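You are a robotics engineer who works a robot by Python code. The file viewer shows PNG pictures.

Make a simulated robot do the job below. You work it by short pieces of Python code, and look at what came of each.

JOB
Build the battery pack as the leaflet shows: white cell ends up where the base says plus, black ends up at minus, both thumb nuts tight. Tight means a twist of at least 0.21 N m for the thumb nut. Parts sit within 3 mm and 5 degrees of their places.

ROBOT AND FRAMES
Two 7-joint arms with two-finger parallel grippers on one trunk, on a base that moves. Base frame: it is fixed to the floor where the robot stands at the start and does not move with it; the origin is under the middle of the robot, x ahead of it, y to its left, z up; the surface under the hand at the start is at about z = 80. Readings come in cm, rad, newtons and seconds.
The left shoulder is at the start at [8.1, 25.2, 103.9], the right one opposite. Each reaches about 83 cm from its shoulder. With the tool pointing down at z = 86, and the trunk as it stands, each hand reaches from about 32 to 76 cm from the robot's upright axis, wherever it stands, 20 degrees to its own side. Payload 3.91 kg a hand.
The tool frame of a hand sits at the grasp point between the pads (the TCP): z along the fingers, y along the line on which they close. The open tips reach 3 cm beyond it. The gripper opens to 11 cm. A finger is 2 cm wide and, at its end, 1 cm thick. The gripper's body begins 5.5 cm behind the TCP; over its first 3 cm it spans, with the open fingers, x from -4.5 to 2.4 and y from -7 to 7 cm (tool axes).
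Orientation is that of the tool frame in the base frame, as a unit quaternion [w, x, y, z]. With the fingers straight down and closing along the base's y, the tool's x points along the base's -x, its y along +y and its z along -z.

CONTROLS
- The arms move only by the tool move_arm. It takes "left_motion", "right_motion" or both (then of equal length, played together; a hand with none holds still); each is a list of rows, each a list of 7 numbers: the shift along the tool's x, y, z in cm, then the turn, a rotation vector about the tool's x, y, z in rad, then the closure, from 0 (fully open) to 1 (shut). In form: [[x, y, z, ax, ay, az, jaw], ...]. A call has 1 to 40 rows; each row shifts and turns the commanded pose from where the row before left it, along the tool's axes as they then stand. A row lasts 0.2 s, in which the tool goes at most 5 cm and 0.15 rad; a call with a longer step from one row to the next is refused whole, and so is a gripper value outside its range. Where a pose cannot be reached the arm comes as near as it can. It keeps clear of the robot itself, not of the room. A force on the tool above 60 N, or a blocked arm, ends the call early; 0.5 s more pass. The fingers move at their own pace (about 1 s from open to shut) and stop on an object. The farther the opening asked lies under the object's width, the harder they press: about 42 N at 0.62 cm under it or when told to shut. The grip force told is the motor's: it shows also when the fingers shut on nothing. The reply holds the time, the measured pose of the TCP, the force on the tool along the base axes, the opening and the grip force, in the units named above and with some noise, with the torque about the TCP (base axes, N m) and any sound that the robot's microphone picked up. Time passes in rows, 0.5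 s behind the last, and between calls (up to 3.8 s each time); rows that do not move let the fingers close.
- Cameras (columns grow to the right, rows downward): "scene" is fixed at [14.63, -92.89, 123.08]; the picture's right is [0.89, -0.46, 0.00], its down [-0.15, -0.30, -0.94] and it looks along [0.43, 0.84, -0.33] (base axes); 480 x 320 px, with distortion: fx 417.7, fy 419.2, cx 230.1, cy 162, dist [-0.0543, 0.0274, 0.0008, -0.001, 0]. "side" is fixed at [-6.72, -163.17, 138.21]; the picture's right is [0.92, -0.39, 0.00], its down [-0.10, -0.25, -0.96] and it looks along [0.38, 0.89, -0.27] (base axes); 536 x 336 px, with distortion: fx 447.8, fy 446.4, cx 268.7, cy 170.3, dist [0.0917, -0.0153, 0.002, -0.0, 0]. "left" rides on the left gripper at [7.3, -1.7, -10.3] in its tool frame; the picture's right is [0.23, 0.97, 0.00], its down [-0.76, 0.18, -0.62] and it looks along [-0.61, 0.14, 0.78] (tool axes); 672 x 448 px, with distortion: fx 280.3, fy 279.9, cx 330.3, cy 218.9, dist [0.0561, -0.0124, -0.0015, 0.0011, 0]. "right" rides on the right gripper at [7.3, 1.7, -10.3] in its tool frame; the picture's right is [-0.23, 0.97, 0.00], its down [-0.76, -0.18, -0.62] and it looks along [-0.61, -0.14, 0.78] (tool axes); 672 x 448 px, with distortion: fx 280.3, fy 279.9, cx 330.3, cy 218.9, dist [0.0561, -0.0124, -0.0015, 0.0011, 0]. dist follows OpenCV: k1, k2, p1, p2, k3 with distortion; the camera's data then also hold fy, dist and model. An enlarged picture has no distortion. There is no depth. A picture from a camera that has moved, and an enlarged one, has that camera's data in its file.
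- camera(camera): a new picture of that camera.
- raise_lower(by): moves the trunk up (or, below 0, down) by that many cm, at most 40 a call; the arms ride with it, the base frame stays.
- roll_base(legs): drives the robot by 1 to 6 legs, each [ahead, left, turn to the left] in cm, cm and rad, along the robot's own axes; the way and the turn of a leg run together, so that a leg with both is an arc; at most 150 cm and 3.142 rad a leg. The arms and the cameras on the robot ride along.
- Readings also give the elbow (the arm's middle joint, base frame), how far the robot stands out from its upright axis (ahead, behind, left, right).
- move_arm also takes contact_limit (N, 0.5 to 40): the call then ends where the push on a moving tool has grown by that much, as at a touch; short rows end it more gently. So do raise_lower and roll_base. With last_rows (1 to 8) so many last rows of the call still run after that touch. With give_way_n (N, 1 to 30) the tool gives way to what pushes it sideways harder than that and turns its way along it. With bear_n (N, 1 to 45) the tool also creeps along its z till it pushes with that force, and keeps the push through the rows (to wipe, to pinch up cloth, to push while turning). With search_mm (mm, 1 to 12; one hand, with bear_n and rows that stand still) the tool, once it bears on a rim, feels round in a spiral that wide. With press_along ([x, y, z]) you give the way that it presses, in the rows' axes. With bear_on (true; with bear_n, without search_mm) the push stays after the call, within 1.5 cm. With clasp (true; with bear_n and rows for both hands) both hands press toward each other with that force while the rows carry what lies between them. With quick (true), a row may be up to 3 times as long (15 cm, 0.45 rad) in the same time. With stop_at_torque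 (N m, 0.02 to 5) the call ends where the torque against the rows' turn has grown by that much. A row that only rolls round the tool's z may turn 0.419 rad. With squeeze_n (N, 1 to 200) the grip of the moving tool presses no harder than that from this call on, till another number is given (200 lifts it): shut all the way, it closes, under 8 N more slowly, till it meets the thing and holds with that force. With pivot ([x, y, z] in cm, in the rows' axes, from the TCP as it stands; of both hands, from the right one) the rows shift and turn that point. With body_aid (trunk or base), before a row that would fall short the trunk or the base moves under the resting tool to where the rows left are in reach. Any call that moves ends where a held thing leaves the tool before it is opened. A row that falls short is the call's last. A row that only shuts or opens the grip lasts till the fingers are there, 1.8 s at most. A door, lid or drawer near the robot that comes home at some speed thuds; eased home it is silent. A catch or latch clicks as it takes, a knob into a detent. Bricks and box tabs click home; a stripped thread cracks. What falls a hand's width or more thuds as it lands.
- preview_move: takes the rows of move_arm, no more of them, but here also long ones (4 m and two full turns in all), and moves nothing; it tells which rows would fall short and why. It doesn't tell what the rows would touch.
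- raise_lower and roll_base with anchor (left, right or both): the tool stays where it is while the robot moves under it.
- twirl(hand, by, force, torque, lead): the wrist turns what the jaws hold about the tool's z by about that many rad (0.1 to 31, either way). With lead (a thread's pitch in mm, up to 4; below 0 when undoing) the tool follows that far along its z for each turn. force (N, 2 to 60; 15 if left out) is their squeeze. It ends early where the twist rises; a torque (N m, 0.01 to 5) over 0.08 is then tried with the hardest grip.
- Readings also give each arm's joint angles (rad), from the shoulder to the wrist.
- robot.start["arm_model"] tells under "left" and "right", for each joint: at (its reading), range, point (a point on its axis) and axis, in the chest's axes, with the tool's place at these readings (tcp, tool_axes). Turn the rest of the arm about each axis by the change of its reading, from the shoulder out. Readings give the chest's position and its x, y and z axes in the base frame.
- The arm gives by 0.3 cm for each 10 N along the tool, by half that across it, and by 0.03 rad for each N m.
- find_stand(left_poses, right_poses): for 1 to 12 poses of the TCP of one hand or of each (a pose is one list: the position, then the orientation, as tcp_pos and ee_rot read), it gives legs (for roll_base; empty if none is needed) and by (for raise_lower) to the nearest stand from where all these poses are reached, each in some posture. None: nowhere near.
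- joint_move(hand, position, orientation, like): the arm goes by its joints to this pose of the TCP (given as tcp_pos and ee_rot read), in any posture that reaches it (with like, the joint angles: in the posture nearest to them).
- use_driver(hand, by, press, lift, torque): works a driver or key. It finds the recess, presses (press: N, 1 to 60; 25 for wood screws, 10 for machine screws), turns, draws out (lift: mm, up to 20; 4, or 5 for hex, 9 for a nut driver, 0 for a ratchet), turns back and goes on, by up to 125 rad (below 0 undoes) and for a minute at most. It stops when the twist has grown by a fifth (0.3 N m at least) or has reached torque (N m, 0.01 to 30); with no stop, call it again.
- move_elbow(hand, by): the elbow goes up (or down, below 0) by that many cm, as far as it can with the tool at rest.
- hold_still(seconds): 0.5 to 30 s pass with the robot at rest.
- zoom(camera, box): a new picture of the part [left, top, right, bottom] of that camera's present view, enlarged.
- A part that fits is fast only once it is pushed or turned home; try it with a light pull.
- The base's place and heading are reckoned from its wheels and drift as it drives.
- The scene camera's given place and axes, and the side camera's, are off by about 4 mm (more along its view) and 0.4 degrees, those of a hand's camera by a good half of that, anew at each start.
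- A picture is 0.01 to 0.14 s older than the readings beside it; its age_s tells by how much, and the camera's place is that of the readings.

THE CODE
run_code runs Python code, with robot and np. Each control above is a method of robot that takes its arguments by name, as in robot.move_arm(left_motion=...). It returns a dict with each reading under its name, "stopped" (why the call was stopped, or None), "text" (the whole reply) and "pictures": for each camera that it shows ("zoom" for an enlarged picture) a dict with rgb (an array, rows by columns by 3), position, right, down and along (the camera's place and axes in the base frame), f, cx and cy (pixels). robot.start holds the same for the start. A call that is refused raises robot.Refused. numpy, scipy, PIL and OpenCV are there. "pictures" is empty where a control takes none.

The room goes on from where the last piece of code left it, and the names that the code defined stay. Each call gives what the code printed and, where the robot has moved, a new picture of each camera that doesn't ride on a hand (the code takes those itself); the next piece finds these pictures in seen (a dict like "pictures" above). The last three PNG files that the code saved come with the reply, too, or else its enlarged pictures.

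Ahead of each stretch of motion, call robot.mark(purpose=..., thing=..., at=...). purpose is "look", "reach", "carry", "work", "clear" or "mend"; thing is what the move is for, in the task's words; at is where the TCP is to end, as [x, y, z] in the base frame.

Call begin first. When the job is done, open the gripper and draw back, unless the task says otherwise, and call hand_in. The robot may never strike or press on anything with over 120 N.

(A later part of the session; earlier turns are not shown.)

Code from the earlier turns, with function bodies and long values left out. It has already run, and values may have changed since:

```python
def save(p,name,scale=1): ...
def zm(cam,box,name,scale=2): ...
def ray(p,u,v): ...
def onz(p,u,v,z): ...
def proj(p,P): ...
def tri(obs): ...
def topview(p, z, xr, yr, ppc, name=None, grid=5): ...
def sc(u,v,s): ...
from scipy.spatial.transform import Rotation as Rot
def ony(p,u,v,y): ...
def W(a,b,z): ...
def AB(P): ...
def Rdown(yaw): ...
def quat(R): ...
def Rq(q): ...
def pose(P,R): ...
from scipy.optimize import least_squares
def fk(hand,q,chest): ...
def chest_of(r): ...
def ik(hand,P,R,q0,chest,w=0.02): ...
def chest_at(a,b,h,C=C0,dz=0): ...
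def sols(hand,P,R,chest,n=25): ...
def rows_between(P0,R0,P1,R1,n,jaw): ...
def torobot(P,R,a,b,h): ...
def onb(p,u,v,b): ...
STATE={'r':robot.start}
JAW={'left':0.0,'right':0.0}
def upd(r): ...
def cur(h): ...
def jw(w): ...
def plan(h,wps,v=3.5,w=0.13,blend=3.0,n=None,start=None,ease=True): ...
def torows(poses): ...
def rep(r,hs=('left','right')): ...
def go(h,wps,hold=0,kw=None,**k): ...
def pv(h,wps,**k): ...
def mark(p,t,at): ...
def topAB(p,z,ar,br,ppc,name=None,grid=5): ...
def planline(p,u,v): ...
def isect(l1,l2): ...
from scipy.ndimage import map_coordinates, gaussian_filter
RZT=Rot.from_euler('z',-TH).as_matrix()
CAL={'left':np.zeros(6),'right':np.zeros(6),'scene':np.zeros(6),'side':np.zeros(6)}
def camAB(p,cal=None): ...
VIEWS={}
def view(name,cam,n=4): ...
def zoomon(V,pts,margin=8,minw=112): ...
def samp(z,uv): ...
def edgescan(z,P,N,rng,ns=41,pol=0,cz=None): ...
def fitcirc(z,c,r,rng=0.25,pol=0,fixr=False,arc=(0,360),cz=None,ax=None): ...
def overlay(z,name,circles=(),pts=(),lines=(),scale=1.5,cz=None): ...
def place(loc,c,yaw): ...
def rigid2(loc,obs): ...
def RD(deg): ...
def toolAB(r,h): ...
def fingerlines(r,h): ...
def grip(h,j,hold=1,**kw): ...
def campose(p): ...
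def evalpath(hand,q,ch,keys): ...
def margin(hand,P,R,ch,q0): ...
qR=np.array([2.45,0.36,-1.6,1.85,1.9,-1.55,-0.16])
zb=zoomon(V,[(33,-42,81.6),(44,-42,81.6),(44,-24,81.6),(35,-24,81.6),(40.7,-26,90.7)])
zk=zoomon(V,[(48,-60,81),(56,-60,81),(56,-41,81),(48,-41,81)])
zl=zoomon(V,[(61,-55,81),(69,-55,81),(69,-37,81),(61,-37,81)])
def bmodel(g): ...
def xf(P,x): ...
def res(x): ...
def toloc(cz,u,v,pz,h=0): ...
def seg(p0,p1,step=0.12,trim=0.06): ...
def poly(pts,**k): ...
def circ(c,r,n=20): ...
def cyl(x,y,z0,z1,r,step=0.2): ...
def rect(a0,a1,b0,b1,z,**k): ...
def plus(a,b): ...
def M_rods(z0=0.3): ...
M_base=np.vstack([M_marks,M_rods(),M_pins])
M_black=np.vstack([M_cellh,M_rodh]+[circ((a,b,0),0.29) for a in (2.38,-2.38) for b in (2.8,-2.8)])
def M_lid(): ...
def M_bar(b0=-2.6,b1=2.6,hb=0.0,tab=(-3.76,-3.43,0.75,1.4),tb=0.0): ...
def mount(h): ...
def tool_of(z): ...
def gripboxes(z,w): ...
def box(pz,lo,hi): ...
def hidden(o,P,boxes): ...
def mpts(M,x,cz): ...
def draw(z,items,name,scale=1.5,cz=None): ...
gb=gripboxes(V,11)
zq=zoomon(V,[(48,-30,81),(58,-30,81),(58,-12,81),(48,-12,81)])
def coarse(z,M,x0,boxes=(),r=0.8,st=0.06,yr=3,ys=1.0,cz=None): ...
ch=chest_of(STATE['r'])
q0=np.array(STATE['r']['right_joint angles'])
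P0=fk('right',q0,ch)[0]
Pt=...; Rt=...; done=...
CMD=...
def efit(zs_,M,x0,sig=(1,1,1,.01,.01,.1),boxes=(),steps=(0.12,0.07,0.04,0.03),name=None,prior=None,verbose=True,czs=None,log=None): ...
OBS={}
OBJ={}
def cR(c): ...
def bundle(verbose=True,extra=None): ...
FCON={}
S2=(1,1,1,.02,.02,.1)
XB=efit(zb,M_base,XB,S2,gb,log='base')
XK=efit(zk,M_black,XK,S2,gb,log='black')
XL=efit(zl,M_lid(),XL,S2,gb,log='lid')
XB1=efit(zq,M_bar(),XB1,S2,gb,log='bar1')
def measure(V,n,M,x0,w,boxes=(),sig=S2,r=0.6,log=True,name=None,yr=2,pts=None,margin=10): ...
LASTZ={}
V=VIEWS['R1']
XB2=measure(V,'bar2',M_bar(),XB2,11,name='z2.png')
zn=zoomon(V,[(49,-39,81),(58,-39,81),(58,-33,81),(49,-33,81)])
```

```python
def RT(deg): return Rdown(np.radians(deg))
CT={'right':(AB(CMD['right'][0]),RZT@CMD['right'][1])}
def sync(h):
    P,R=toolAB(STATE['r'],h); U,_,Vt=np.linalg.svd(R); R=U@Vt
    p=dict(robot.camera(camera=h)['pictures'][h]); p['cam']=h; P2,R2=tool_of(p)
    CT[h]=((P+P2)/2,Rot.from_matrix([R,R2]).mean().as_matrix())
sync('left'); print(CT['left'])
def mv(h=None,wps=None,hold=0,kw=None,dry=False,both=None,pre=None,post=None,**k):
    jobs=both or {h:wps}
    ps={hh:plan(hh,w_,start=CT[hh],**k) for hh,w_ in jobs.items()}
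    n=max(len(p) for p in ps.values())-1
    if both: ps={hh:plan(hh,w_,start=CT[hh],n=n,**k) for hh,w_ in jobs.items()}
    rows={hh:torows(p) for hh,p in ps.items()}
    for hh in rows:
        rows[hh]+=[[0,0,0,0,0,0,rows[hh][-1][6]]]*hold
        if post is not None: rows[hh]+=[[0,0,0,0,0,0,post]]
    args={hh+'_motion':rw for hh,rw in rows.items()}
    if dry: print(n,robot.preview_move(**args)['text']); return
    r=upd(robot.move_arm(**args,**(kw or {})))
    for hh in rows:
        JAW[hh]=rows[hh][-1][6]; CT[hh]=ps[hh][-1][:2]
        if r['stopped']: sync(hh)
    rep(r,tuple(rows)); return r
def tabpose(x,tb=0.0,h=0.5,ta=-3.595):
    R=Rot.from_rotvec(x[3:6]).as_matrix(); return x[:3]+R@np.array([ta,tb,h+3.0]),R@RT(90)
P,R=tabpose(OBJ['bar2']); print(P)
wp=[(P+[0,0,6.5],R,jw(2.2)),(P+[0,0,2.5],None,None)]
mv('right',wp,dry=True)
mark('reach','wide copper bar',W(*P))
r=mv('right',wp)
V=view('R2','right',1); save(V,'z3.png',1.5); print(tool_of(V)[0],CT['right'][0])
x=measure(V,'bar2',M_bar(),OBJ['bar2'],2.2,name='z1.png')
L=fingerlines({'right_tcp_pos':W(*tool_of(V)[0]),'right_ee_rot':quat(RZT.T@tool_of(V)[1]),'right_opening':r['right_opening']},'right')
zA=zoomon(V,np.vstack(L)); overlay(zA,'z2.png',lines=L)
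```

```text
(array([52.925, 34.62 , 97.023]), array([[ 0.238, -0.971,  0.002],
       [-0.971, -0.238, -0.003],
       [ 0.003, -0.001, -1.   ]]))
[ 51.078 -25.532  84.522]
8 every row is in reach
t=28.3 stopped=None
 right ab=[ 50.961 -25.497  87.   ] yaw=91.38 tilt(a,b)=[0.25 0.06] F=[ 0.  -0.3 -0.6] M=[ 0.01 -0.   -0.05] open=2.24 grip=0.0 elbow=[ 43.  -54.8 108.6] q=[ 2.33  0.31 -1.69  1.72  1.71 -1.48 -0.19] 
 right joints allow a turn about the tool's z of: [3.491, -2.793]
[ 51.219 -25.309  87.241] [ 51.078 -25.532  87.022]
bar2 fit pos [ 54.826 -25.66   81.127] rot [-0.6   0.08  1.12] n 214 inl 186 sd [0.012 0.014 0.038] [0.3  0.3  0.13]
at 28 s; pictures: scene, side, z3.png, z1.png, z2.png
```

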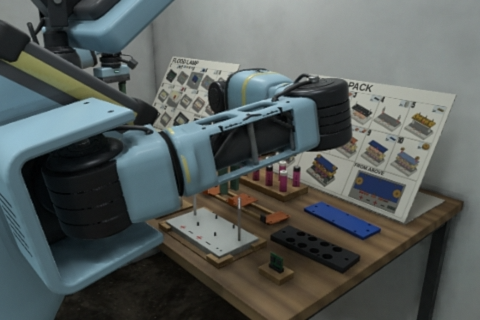

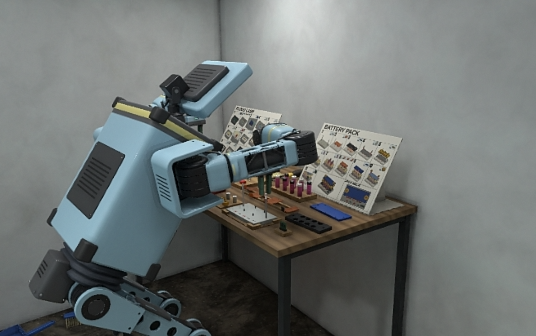

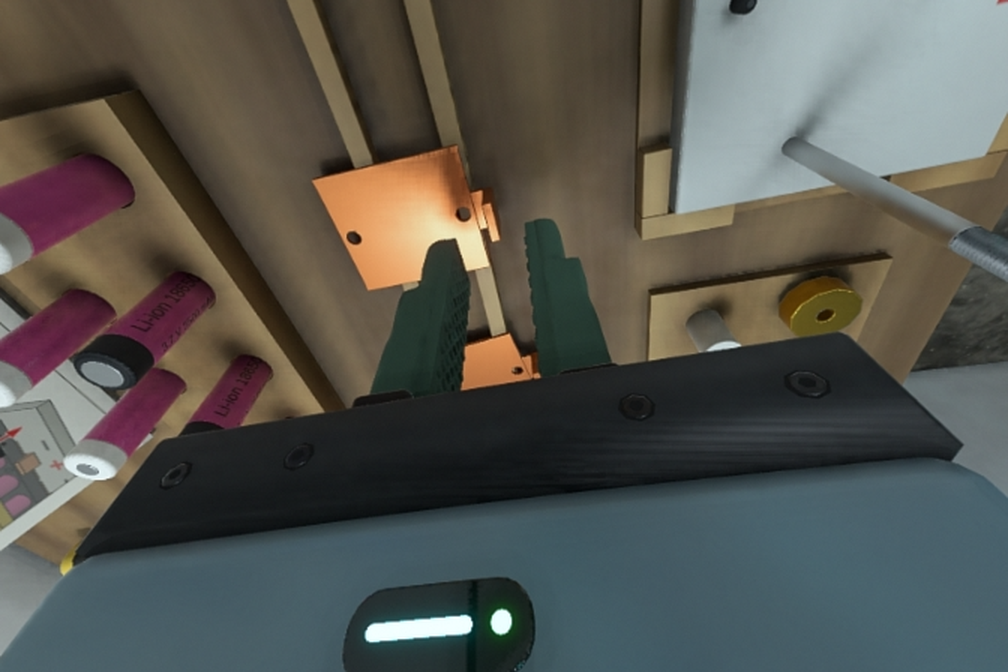

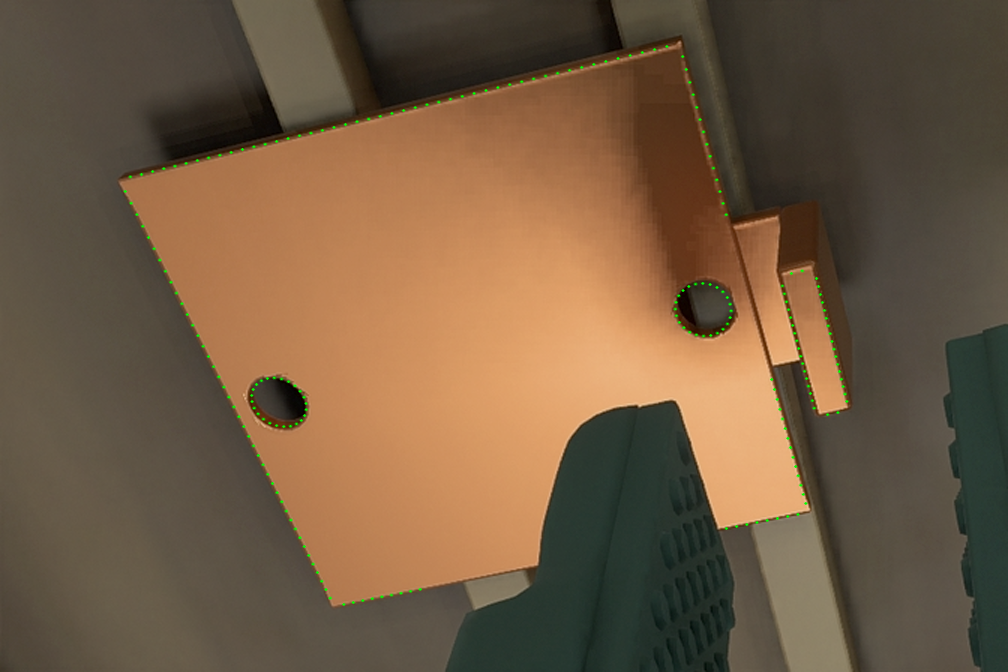

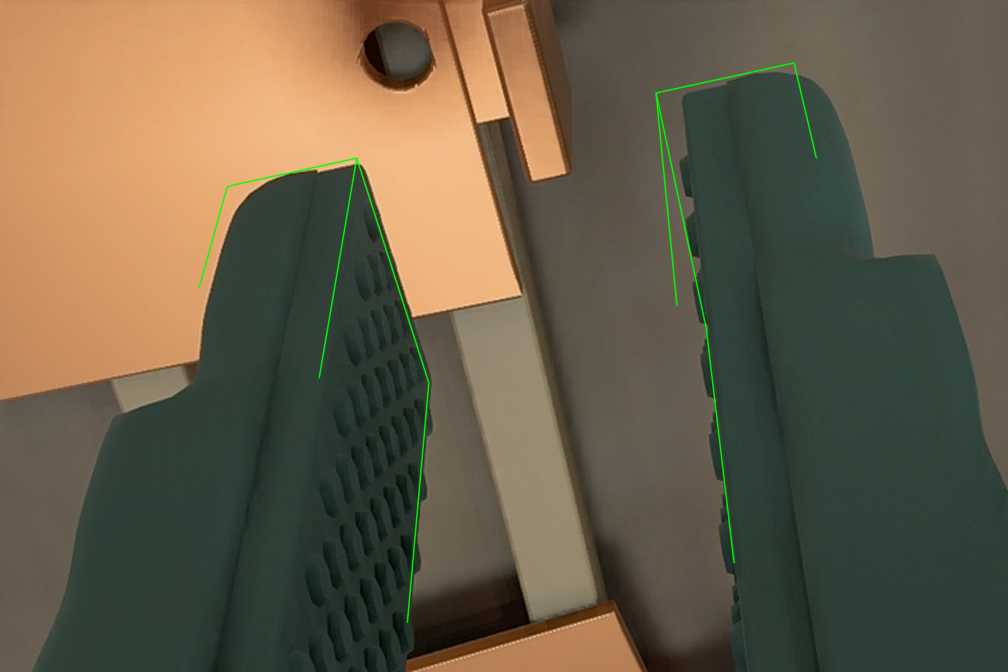

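```python
def tooluv(z,pt,cal):
    P,R=tool_of(z); return proj(camAB(z,cal),P+R@np.array(pt,float))[0]
def finger_con(h,obs):
    """obs: (picture,scale,opening,(u,v) of -y finger's corner,(u,v) of +y finger's corner)"""
    def f(x):
        o=[]
        for z,s_,w,a_,b_ in obs:
            for sg,uv in ((-1,a_),(1,b_)): o+=list((tooluv(z,(0.97,sg*(w/2+0.08),2.97),x)-sc(*uv,s_))*15/z['f']/0.04)
        return np.array(o)
    x0=CAL[h].copy(); f0=f(x0); J=np.array([(f(x0+np.eye(6)[i]*1e-4)-f0)/1e-4 for i in range(6)]).T
    FCON[h]=[(J,J@x0-f0)]; return f
ff=finger_con('right',[(zA,1.5,2.24,(360,165),(683,96)),(VIEWS['R1'],1.5,11.01,(335,265),(661,193))]); print(ff(CAL['right']))
bundle(2); print(ff(CAL['right']))
def rel(V,x):
    """pose of a fitted thing in the tool frame of that view"""
    P,R=tool_of(V); return R.T@(np.array(x[:3])-P),R.T@Rot.from_rotvec(x[3:6]).as_matrix()
def incmd(h,V,x):
    p,r_=rel(V,x); P,R=CT[h]; return np.r_[P+R@p,Rot.from_matrix(R@r_).as_rotvec()]
x=efit(LASTZ['bar2'],M_bar(),coarse(LASTZ['bar2'],M_bar(),x,gripboxes(V,2.2),r=0.3),S2,gripboxes(V,2.2))
xc=incmd('right',V,x); print(xc[:3],np.degrees(xc[3:]),tabpose(xc)[0],CT['right'][0])
```

```text
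[-2.536  0.093 -2.951 -0.052 -0.731 -1.307 -2.847 -0.341]
CAL right [0.051 0.13  0.223] [ 0.06 -0.18  0.17] sd [0.035 0.032 0.064] [0.08 0.13 0.14]
CAL left [ 0. -0.  0.] [-0.  0. -0.] sd [0.2 0.2 0.2] [0.29 0.29 0.29] rms 0.68
   bar1 [ 54.104 -16.12   81.152] 9.3
   bar2 [ 54.833 -25.576  80.976] 1.06
   base [ 40.611 -33.15   81.892] -0.75
   black [ 50.787 -50.157  81.203] 3.38
   lid [ 64.76  -46.554  80.811] -5.1
  view R0 [0.014 0.079 0.029] [ 0.04 -0.1   0.04]
  view R1 [-0.022 -0.032 -0.04 ] [-0.01  0.04 -0.01]
  view R2 [0.087 0.012 0.052] [-0.02  0.04 -0.01]
[-0.687  0.611 -0.71   0.231  0.602 -0.394  0.419 -0.603]
 fit pos [ 54.906 -25.662  81.05 ] rot [-0.62  0.21  0.96] n 215 inl 180 sd [0.012 0.014 0.04 ] [0.3  0.32 0.13]
[ 54.741 -25.899  80.818] [-0.735  0.432  0.942] [ 51.172 -25.913  84.345] [ 51.078 -25.532  87.022]
at 28 s; pictures: none, as the robot has not moved
```

```python
def level(x): x=np.array(x,float).copy(); x[3:5]=0; return x
P,R=tabpose(level(xc)); print(P)
mark('reach','wide copper bar',W(*P))
r=mv('right',[(P+[0,0,1.3],R,None),(P,None,None)],v=1.2,hold=1,post=1.0)
V=view('R3','right',1); save(V,'z2.png',1.5)
xh=measure(V,'held',M_bar(),xc+np.r_[tool_of(V)[0]-CT['right'][0],0,0,0],0.33,sig=(1,1,1,.05,.05,.1),log=False,name='z1.png'); p_,r_=rel(V,xh); print(p_,np.degrees(Rot.from_matrix(RT(90)@r_).as_rotvec()))
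```

```text
[ 51.146 -25.958  84.318]
t=29.8 stopped=None
 right ab=[ 51.244 -26.004  84.38 ] yaw=90.97 tilt(a,b)=[0.25 0.06] F=[ 0.1  0.5 -0.8] M=[-0.03  0.02 -0.01] open=0.28 grip=42.1 elbow=[ 43.2 -55.4 106.8] q=[ 2.28  0.32 -1.72  1.73  1.66 -1.44 -0.18] 
 right joints allow a turn about the tool's z of: [3.142, -2.793]
 fit pos [ 54.886 -25.581  80.966] rot [-0.54 -0.09  0.59] n 145 inl 131 sd [0.019 0.021 0.051] [0.29 0.5  0.15]
[-0.061 -3.576  3.467] [-0.597  0.211 -0.329]
at 30 s; pictures: scene, side, z2.png, z1.png
```

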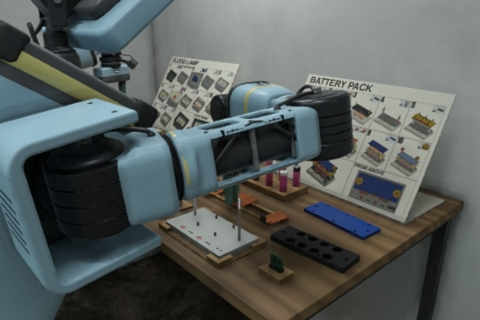

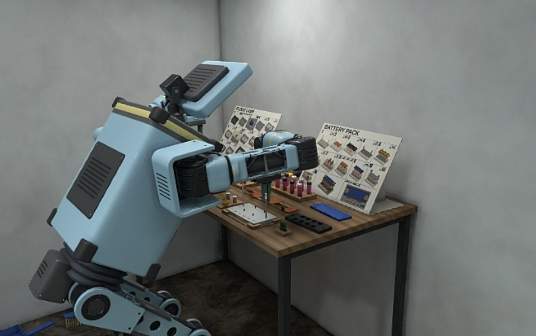

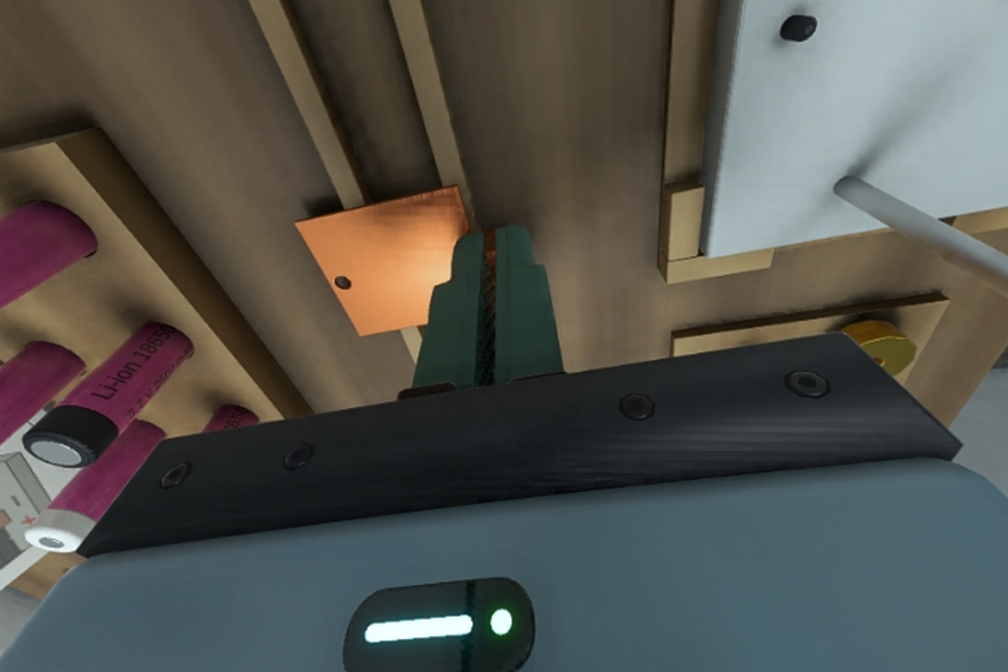

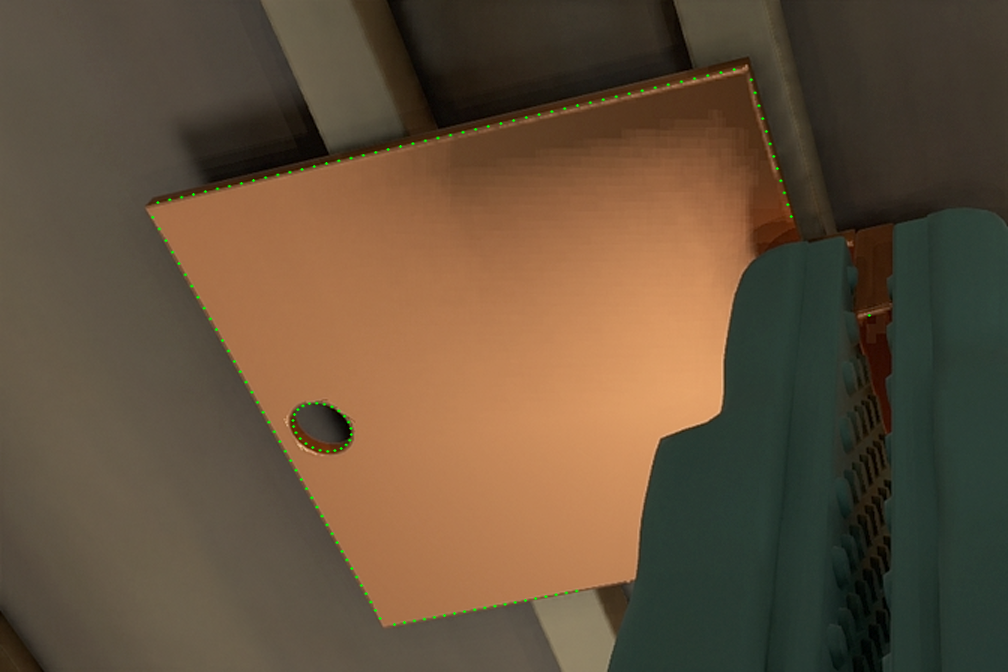

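```python
def toolfor(xt,held):
    """tool pose that puts the held thing (pose in tool frame) at xt"""
    p_,r_=held; R=Rot.from_rotvec(xt[3:6]).as_matrix()@r_.T; return np.array(xt[:3])-R@p_,R
def onbase(x,loc,yaw=0):
    x=np.array(x,float); R=Rot.from_rotvec(x[3:6]); return np.r_[x[:3]+R.apply(loc),(R*Rot.from_euler('z',yaw)).as_rotvec()]
HELD=(p_,RT(90).T)
P,R=toolfor(onbase(OBJ['base'],(0,-2.8,1.5)),HELD); print(P)
P0=CT['right'][0]
wp=[(P0+[0,0,3.6],None,None),(np.r_[47,P[1]+0.6,88.0],R,None),(np.r_[P[:2],88.0],None,None),(P,None,None)]
mv('right',wp,dry=True,v=2.8)
mark('carry','wide copper bar',W(*(P-[0,0,1.3])))
r=mv('right',wp,v=2.8)
V=view('R4','right',1); save(V,'z3.png',1.5); Pt,Rt=tool_of(V); print(Pt,CT['right'][0])
def heldpose(V,held): Pt,Rt=tool_of(V); return np.r_[Pt+Rt@held[0],Rot.from_matrix(Rt@held[1]).as_rotvec()]
xh=measure(V,'held',M_bar(),heldpose(V,HELD),0.33,sig=(1,1,.2,.05,.05,.1),log=False,name='z1.png',r=0.2); HELD=rel(V,xh); print(HELD[0],np.degrees(Rot.from_matrix(RT(90)@HELD[1]).as_rotvec()))
xb=measure(V,'base',M_base,OBJ['base'],0.33,boxes=[box(xh,(-3.8,-2.65,-0.25),(2.95,2.65,0.05))],name='z2.png',r=0.4)
def inframe(xb,x):
    R=Rot.from_rotvec(xb[3:6]); return R.inv().apply(np.array(x[:3])-xb[:3]),np.degrees((R.inv()*Rot.from_rotvec(x[3:6])).as_rotvec())
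print(inframe(xb,xh))
```

```text
[ 36.997 -35.963  86.859]
11 every row is in reach
t=32.5 stopped=None
 right ab=[ 36.993 -35.809  86.79 ] yaw=89.34 tilt(a,b)=[-0.09 -0.07] F=[-0.   0.4 -0.7] M=[-0.01  0.05  0.  ] open=0.28 grip=42.3 elbow=[ 38.2 -66.6 109.2] q=[ 2.37  0.67 -1.7   2.39  1.69 -1.45  0.15] 
 right joints allow a turn about the tool's z of: [2.793, -3.142]
[ 37.082 -35.774  86.991] [ 36.997 -35.963  86.859]
 fit pos [ 40.645 -35.842  83.561] rot [ 0.42  0.75 -0.71] n 139 inl 132 sd [0.018 0.02  0.048] [0.29 0.48 0.15]
[ 0.023 -3.567  3.427] [0.398 0.7   0.035]
base fit pos [ 40.663 -33.383  81.863] rot [-0.16  0.34 -0.92] n 167 inl 141 sd [0.009 0.01  0.058] [0.28 0.59 0.1 ]
(array([ 0.012, -2.465,  1.691]), array([0.575, 0.412, 0.209]))
at 32 s; pictures: scene, side, z3.png, z1.png, z2.png
```

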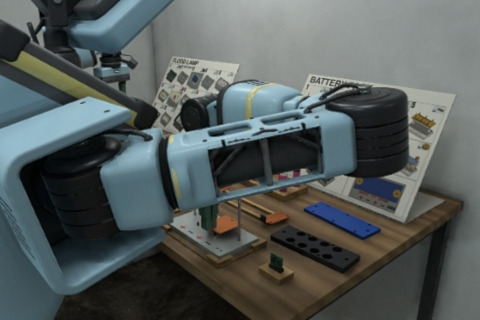

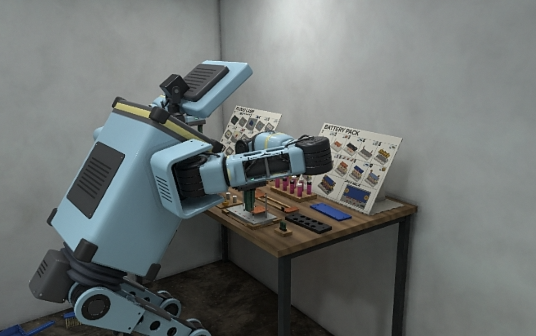

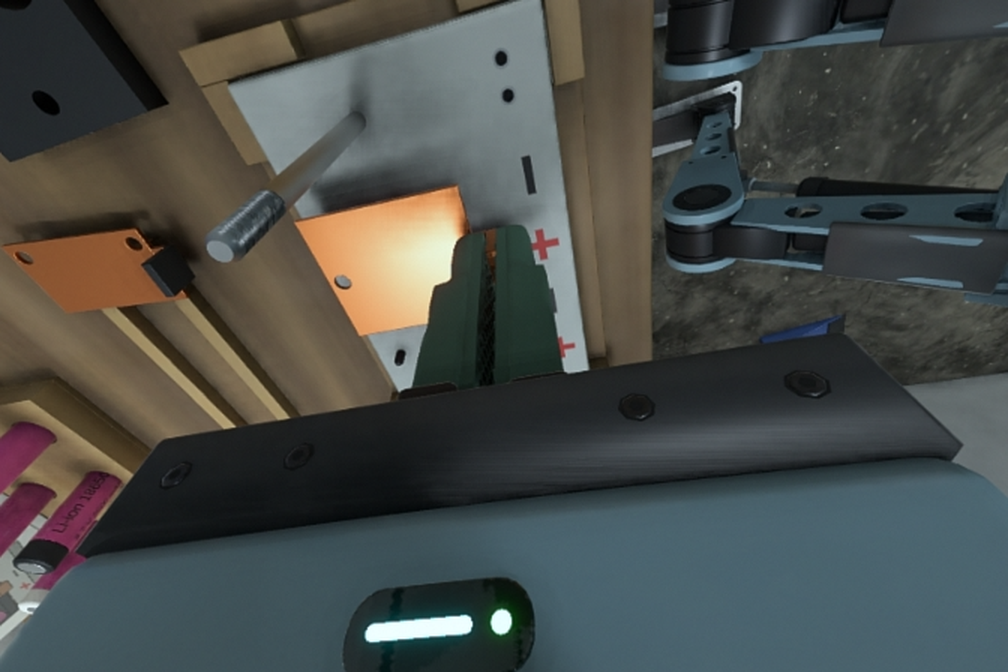

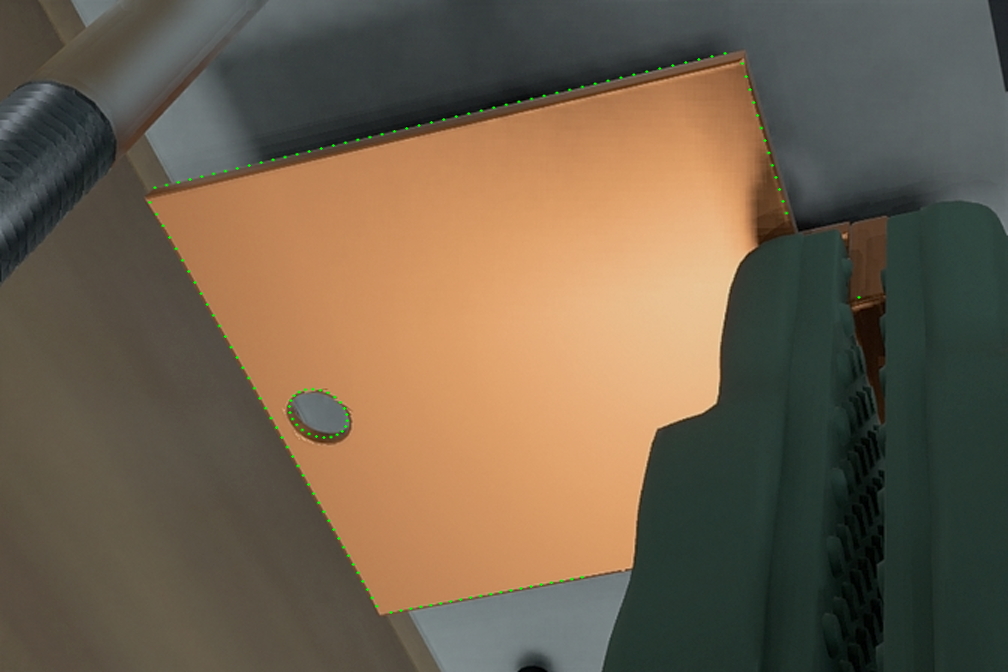

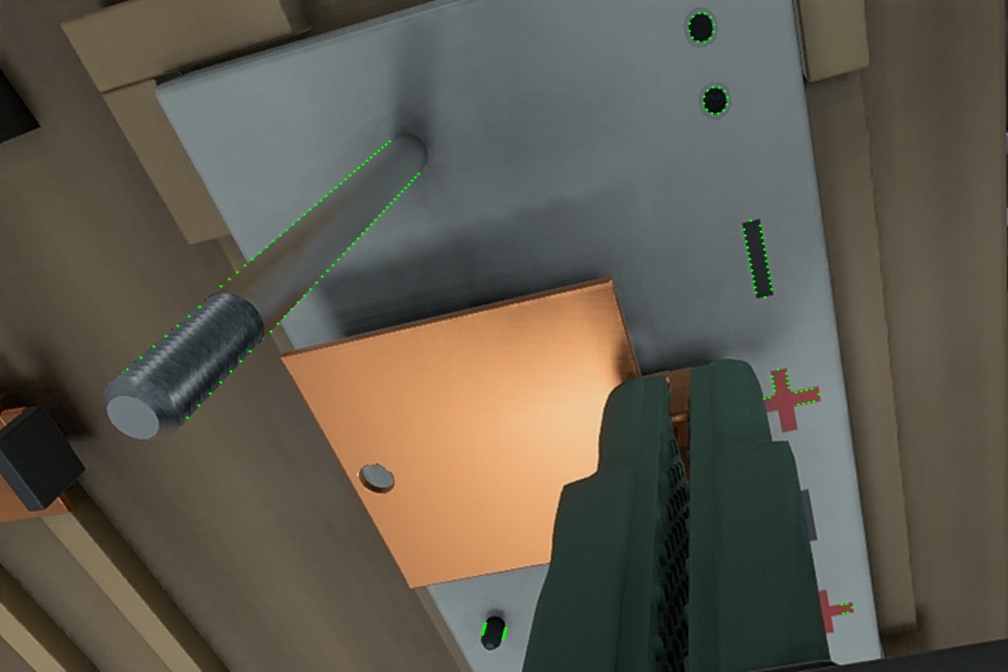

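```python
def arc(c,r,a0,a1,n=10):
    t=np.radians(np.linspace(a0,a1,n)); return np.c_[np.array(c)+r*np.c_[np.cos(t),np.sin(t),0*t],-np.sin(t),np.cos(t),0*t,0*t]
def M_barS(b0=-2.6,b1=2.6,hb=0.0,tb=0.0,t=0.2,tab=(-3.76,-3.43,0.75,1.4)):
    # as seen from the right (-b) side
    L=[seg((-2.88,b0,-t),(2.88,b0,-t)),seg((-2.88,b1,0),(2.88,b1,0)),seg((2.88,b0,0),(2.88,b1,0)),rect(tab[0],tab[1],tb-tab[2],tb+tab[2],tab[3],step=0.08)]
    if tb-0.8-b0>0.3: L.append(seg((-2.88,b0,-t),(-2.88,tb-0.8,-t)))
    for a in (2.38,-2.38): L+=[arc((a,hb,0),0.285,190,320),arc((a,hb,-t),0.285,10,140)]
    return np.vstack(L)
bx=gripboxes(V,0.33)
xh=efit(LASTZ['held'],M_barS(),xh,(1,1,.2,.01,.01,.1),bx,name='z1.png',prior=np.r_[xh[:3],0,0,xh[5]]); HELD=rel(V,xh); print(HELD[0])
xb=efit(LASTZ['base'],M_base,xb,(1,1,1,.004,.004,.1),bx+[box(xh,(-3.8,-2.65,-0.25),(2.95,2.65,0.05))],prior=OBJ['base']); print(inframe(xb,xh))
def recenter(h,V,xs,xo):
    """shift the bookkeeping of the commanded pose so that the thing seen at xs lies at xo"""
    P,R=CT[h]; Pt,_=tool_of(V); dy=xo[5]-xs[5]; Pn=np.array(xo[:3])+Rot.from_euler('z',dy).apply(Pt-xs[:3]); print('recenter',Pn-P); CT[h]=(Pn,R)
def correct(h,xb,xh,loc,yaw=True):
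    """tool pose (bookkeeping frame) that brings the held thing to loc in the base's frame; tilt kept"""
    P,R=CT[h]; Pt,_=tool_of(V); xt=onbase(xb,loc); dy=(xt[5]-xh[5]) if yaw else 0; Rz=Rot.from_euler('z',dy).as_matrix()
    return P+(xt[:3]+Rz@(Pt-xh[:3])-Pt),Rz@R
recenter('right',V,xb,OBJ['base'])
P,R=correct('right',xb,xh,(0,-2.8,0.3)); print(P-CT['right'][0],np.degrees(Rot.from_matrix(R@CT['right'][1].T).as_rotvec()))
```

```text
fit pos [ 40.704 -35.746  83.436] rot [ 0.01  0.22 -1.  ] n 138 inl 133 sd [0.018 0.017 0.042] [0.28 0.41 0.15]
[-0.075 -3.625  3.552]
 fit pos [ 40.665 -33.383  81.884] rot [-0.01  0.03 -0.94] n 167 inl 140 sd [0.009 0.009 0.037] [0.12 0.2  0.1 ]
(array([ 0.078, -2.362,  1.551]), array([ 0.027,  0.196, -0.061]))
recenter [0.038 0.411 0.14 ]
[-0.085 -0.441 -1.251] [0.    0.    0.061]
at 32 s; pictures: z1.png
```

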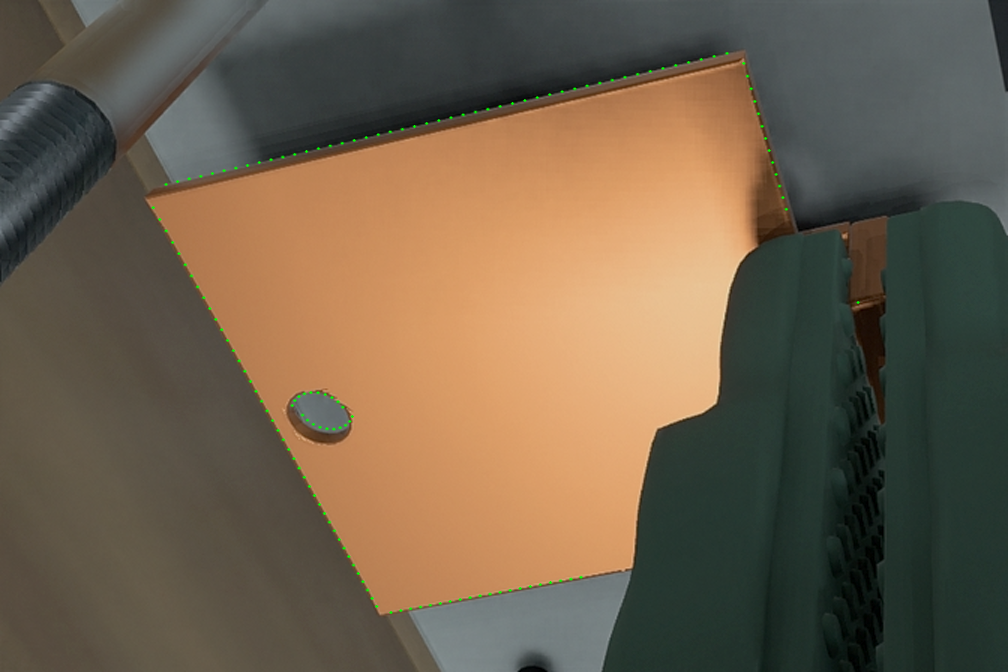

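```python
P=CT['right'][0]+np.array([-0.05,-0.39,-1.28])
mark('carry','wide copper bar',W(*P))
r=mv('right',[(P+[0,0,0.95],R,None),(P,None,None)],v=0.35,blend=0.1,kw=dict(contact_limit=3))
V=view('R5','right',1); print(tool_of(V)[0],CT['right'][0])
xh=measure(V,'held',M_barS(),heldpose(V,HELD),0.33,sig=(1,1,.2,.02,.02,.1),log=False,name='z1.png',r=0.2); print(rel(V,xh)[0])
xb=measure(V,'base',M_base,OBJ['base'],0.33,boxes=[box(xh,(-3.8,-2.65,-0.25),(2.95,2.65,0.05))],sig=(1,1,1,.004,.004,.1),r=0.4); print(inframe(xb,xh))
zm('scene',[185,195,265,248],'z2.png')
```

```text
t=34.0 stopped=None
 right ab=[ 37.102 -36.358  85.6  ] yaw=89.34 tilt(a,b)=[-0.09 -0.07] F=[-0.1 -0.7  0.4] M=[0.06 0.01 0.02] open=0.28 grip=42.3 elbow=[ 38.  -66.7 108.4] q=[ 2.35  0.69 -1.72  2.4   1.65 -1.44  0.15] 
 right joints allow a turn about the tool's z of: [2.793, -3.142]
[ 37.1   -36.043  85.733] [ 36.986 -35.943  85.718]
 fit pos [ 40.779 -35.885  82.037] rot [-0.95 -0.85 -1.46] n 139 inl 134 sd [0.017 0.018 0.044] [0.29 0.48 0.15]
[-0.204 -3.677  3.696]
base fit pos [ 40.654 -33.22   81.836] rot [-0.04  0.   -0.9 ] n 153 inl 135 sd [0.009 0.009 0.05 ] [0.13 0.2  0.1 ]
(array([ 0.167, -2.663,  0.198]), array([-0.9  , -0.861, -0.558]))
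at 34 s; pictures: scene, side, z1.png, z2.png
```

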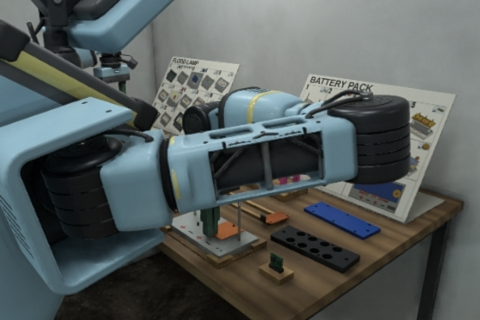

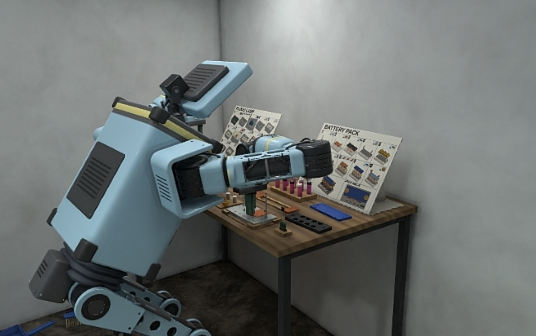

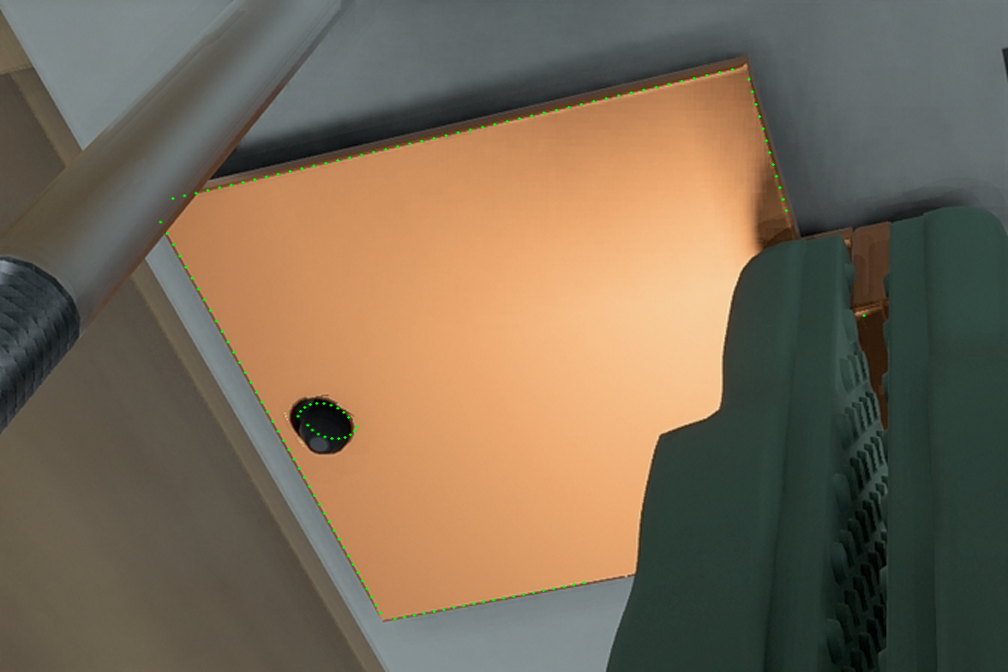

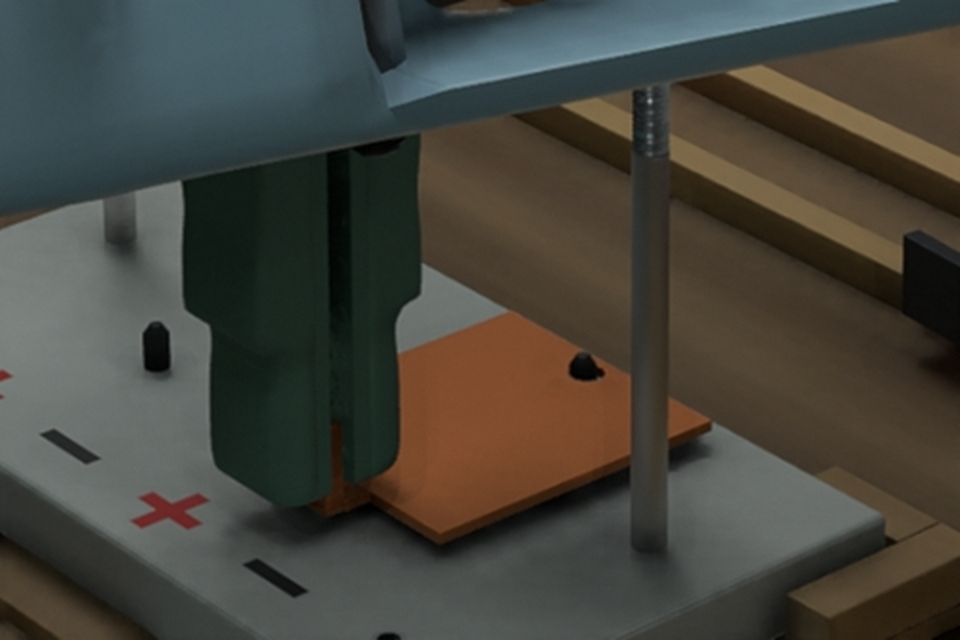

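```python
def release(h,w,wps,nopen=1,**k):
    """open in place, then flow on along wps, in one call"""
    j=jw(w); JAW[h]=j; ps=plan(h,wps,start=CT[h],**k); rows=[[0,0,0,0,0,0,j]]*nopen+torows(ps)
    r=upd(robot.move_arm(**{h+'_motion':rows})); JAW[h]=rows[-1][6]; CT[h]=ps[-1][:2]
    if r['stopped']: sync(h)
    rep(r,(h,)); return r
P0=CT['right'][0]; P,R=tabpose(OBJ['bar1']); print(P)
mark('clear','wide copper bar',W(*(P0+[0,0,3])))
r=release('right',1.3,[(P0+[0,0,3],None,None)],v=2.0)
mark('reach','second wide copper bar',W(*P))
r=mv('right',[((47,-33,90),None,jw(2.2)),(P+[0,0,5.5],R,None),(P+[0,0,2.5],None,None)],v=3.2)
V=view('R6','right',1); print(tool_of(V)[0],CT['right'][0]); save(V,'z3.png',1.5)
x=measure(V,'bar1',M_bar(),OBJ['bar1'],2.2,name='z1.png'); xc=incmd('right',V,x); print(xc[:3],np.degrees(xc[3:]),tabpose(level(xc))[0]-CT['right'][0])
zm('scene',[185,195,265,248],'z2.png')
```

```text
[ 50.556 -16.701  84.652]
t=35.2 stopped=None
 right ab=[ 36.978 -36.36   88.51 ] yaw=89.34 tilt(a,b)=[-0.09 -0.07] F=[-0.1 -1.   0.4] M=[ 0.03 -0.01 -0.01] open=1.32 grip=0.1 elbow=[ 37.7 -67.2 109.7] q=[ 2.4   0.7  -1.66  2.39  1.74 -1.48  0.13] 
 right joints allow a turn about the tool's z of: [2.967, -3.142]
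t=37.8 stopped=None
 right ab=[ 50.542 -17.087  87.02 ] yaw=99.33 tilt(a,b)=[-0.41 -0.07] F=[-0.7  0.4  0.3] M=[0.   0.01 0.02] open=2.18 grip=0.0 elbow=[ 43.9 -47.1 108.1] q=[ 2.31  0.06 -1.68  1.51  1.73 -1.49 -0.29] 
 right joints allow a turn about the tool's z of: [3.316, -2.618]
[ 50.632 -16.966  87.025] [ 50.556 -16.701  87.152]
bar1 fit pos [ 54.112 -16.098  80.871] rot [-0.41  0.    9.36] n 204 inl 171 sd [0.009 0.016 0.035] [0.34 0.26 0.15]
[ 54.075 -15.82   81.021] [-0.349 -0.369  9.403] [-0.028  0.293 -2.631]
at 38 s; pictures: scene, side, z3.png, z1.png, z2.png
```

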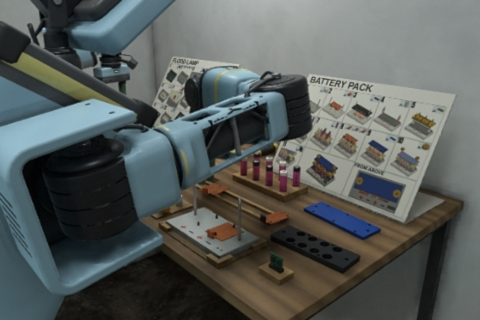

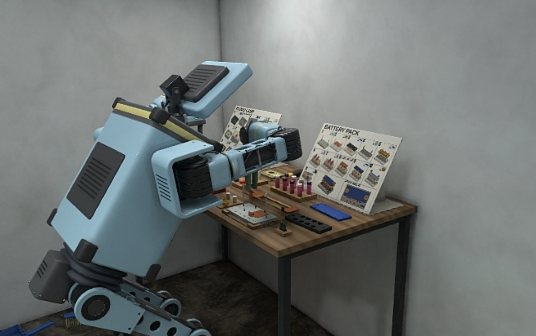

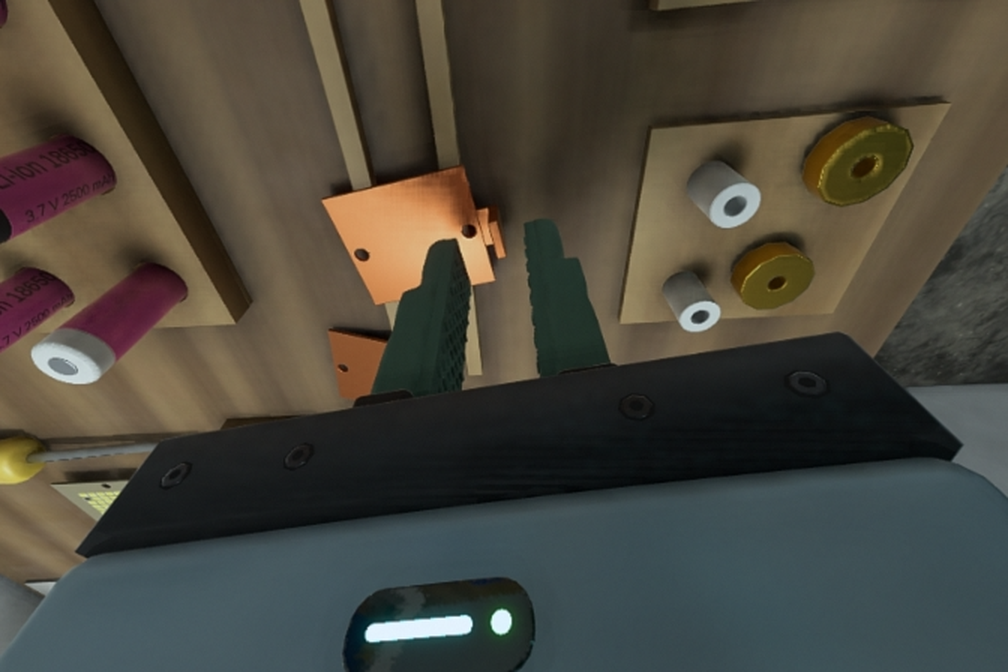

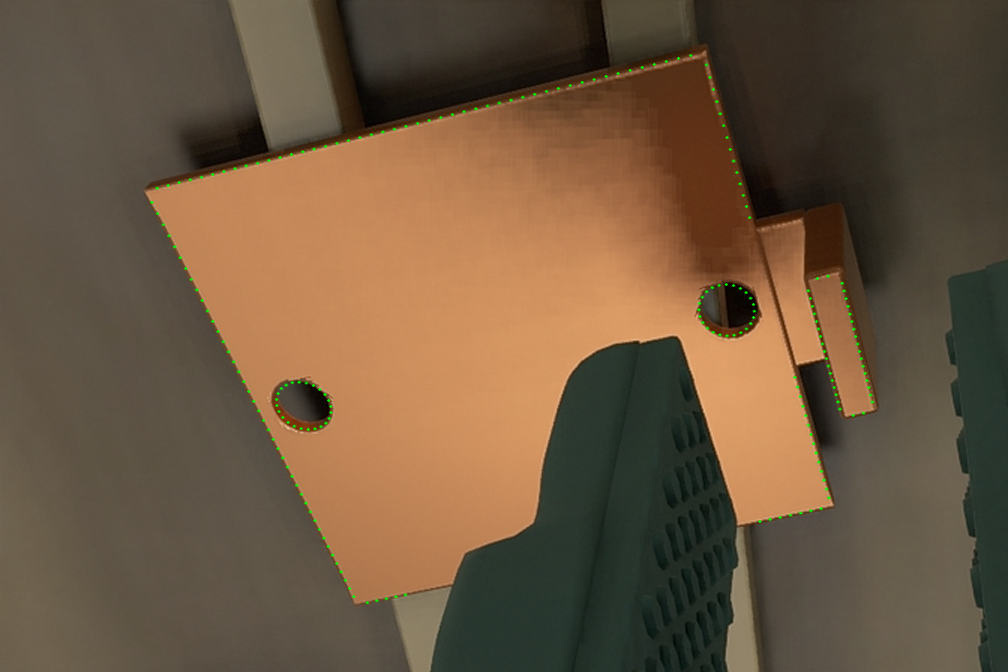

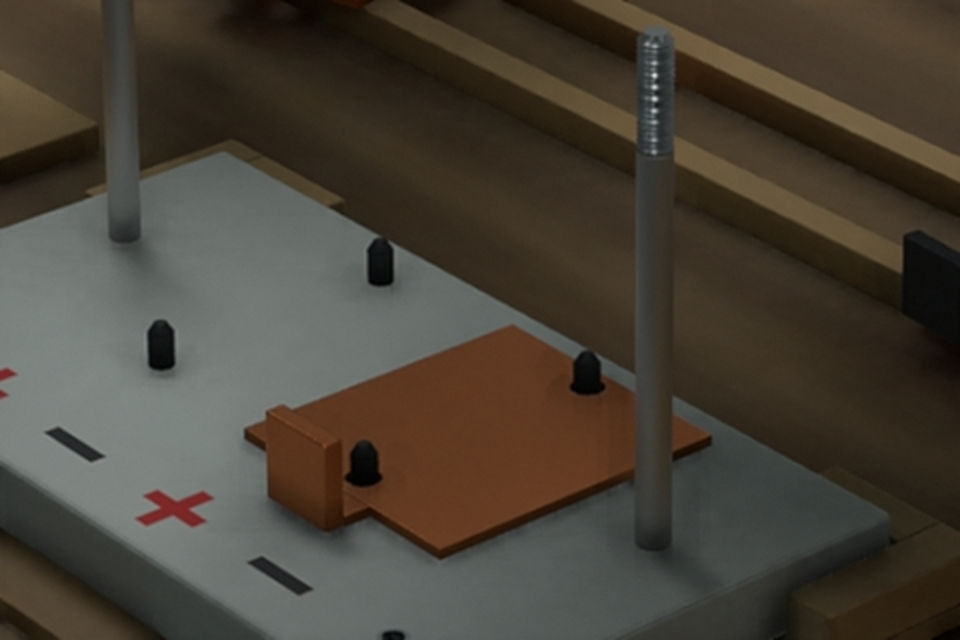

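```python
zsp=zoomon(V,[(36,-20,82),(44,-20,80.5),(44,-11,83),(37,-11,82),(42,-11,83.2)]); save(zsp,'z3.png',1.5)
P,R=tabpose(level(xc))
mark('reach','second wide copper bar',W(*P))
r=mv('right',[(P+[0,0,1.3],R,None),(P,None,None)],v=1.2,hold=1,post=1.0)
if 0.15<r['right_opening']<0.45:
    HELD=(np.array([-0.03,-3.595,3.49]),RT(90).T)
    P,R=toolfor(onbase(OBJ['base'],(0,2.8,1.55)),HELD); P0=CT['right'][0]; print(P)
    wp=[(P0+[0,0,3.4],None,None),(np.r_[47.5,P[1],88.0],R,None),(np.r_[P[:2],88.0],None,None),(P,None,None)]
    mark('carry','second wide copper bar',W(*(P-[0,0,1.3])))
    r=mv('right',wp,v=2.8)
    V=view('R7','right',1); print(tool_of(V)[0],CT['right'][0])
    xh=measure(V,'held',M_bar(),heldpose(V,HELD),0.33,sig=(1,.03,.1,.02,.02,.1),log=False,name='z1.png',r=0.12); print(rel(V,xh)[0])
    xr=onbase(OBJ['base'],(0,-2.8,0.2))
    xb=measure(V,'base',M_base,OBJ['base'],0.33,boxes=[box(xh,(-3.8,-2.65,-0.25),(2.95,2.65,0.05)),box(xr,(-3.9,-0.9,-0.2),(-3.3,0.9,1.5))],sig=(1,1,1,.004,.004,.1),r=0.5,name='z2.png'); print(inframe(xb,xh))
```

```text
t=39.3 stopped=None
 right ab=[ 50.463 -16.628  84.34 ] yaw=99.33 tilt(a,b)=[-0.41 -0.07] F=[-0.6  0.2  0.6] M=[-0.05  0.03 -0.02] open=0.27 grip=41.4 elbow=[ 43.9 -46.7 106.6] q=[ 2.27  0.05 -1.7   1.5   1.69 -1.46 -0.28] 
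 right joints allow a turn about the tool's z of: [3.316, -2.618]
[ 37.052 -30.333  86.932]
t=42.2 stopped=None
 right ab=[ 36.9  -30.79  86.73] yaw=89.50 tilt(a,b)=[-0.25 -0.05] F=[ 0.5 -0.3  0.7] M=[-0.    0.07  0.01] open=0.27 grip=41.9 elbow=[ 40.9 -61.1 109.5] q=[ 2.37  0.49 -1.69  2.3   1.7  -1.44  0.24] 
 right joints allow a turn about the tool's z of: [2.793, -3.142]
[ 37.268 -30.588  86.847] [ 37.052 -30.333  86.932]
 fit pos [ 40.888 -30.66   83.195] rot [-0.12 -0.75 -1.08] n 145 inl 128 sd [0.015 0.016 0.039] [0.29 0.43 0.15]
[ 0.041 -3.629  3.644]
base fit pos [ 40.856 -33.26   81.794] rot [ 0.    0.   -0.65] n 110 inl 94 sd [0.006 0.008 0.052] [0.22 0.23 0.11]
(array([0.003, 2.6  , 1.4  ]), array([-0.117, -0.757, -0.438]))
at 42 s; pictures: scene, side, z3.png, z1.png, z2.png
```

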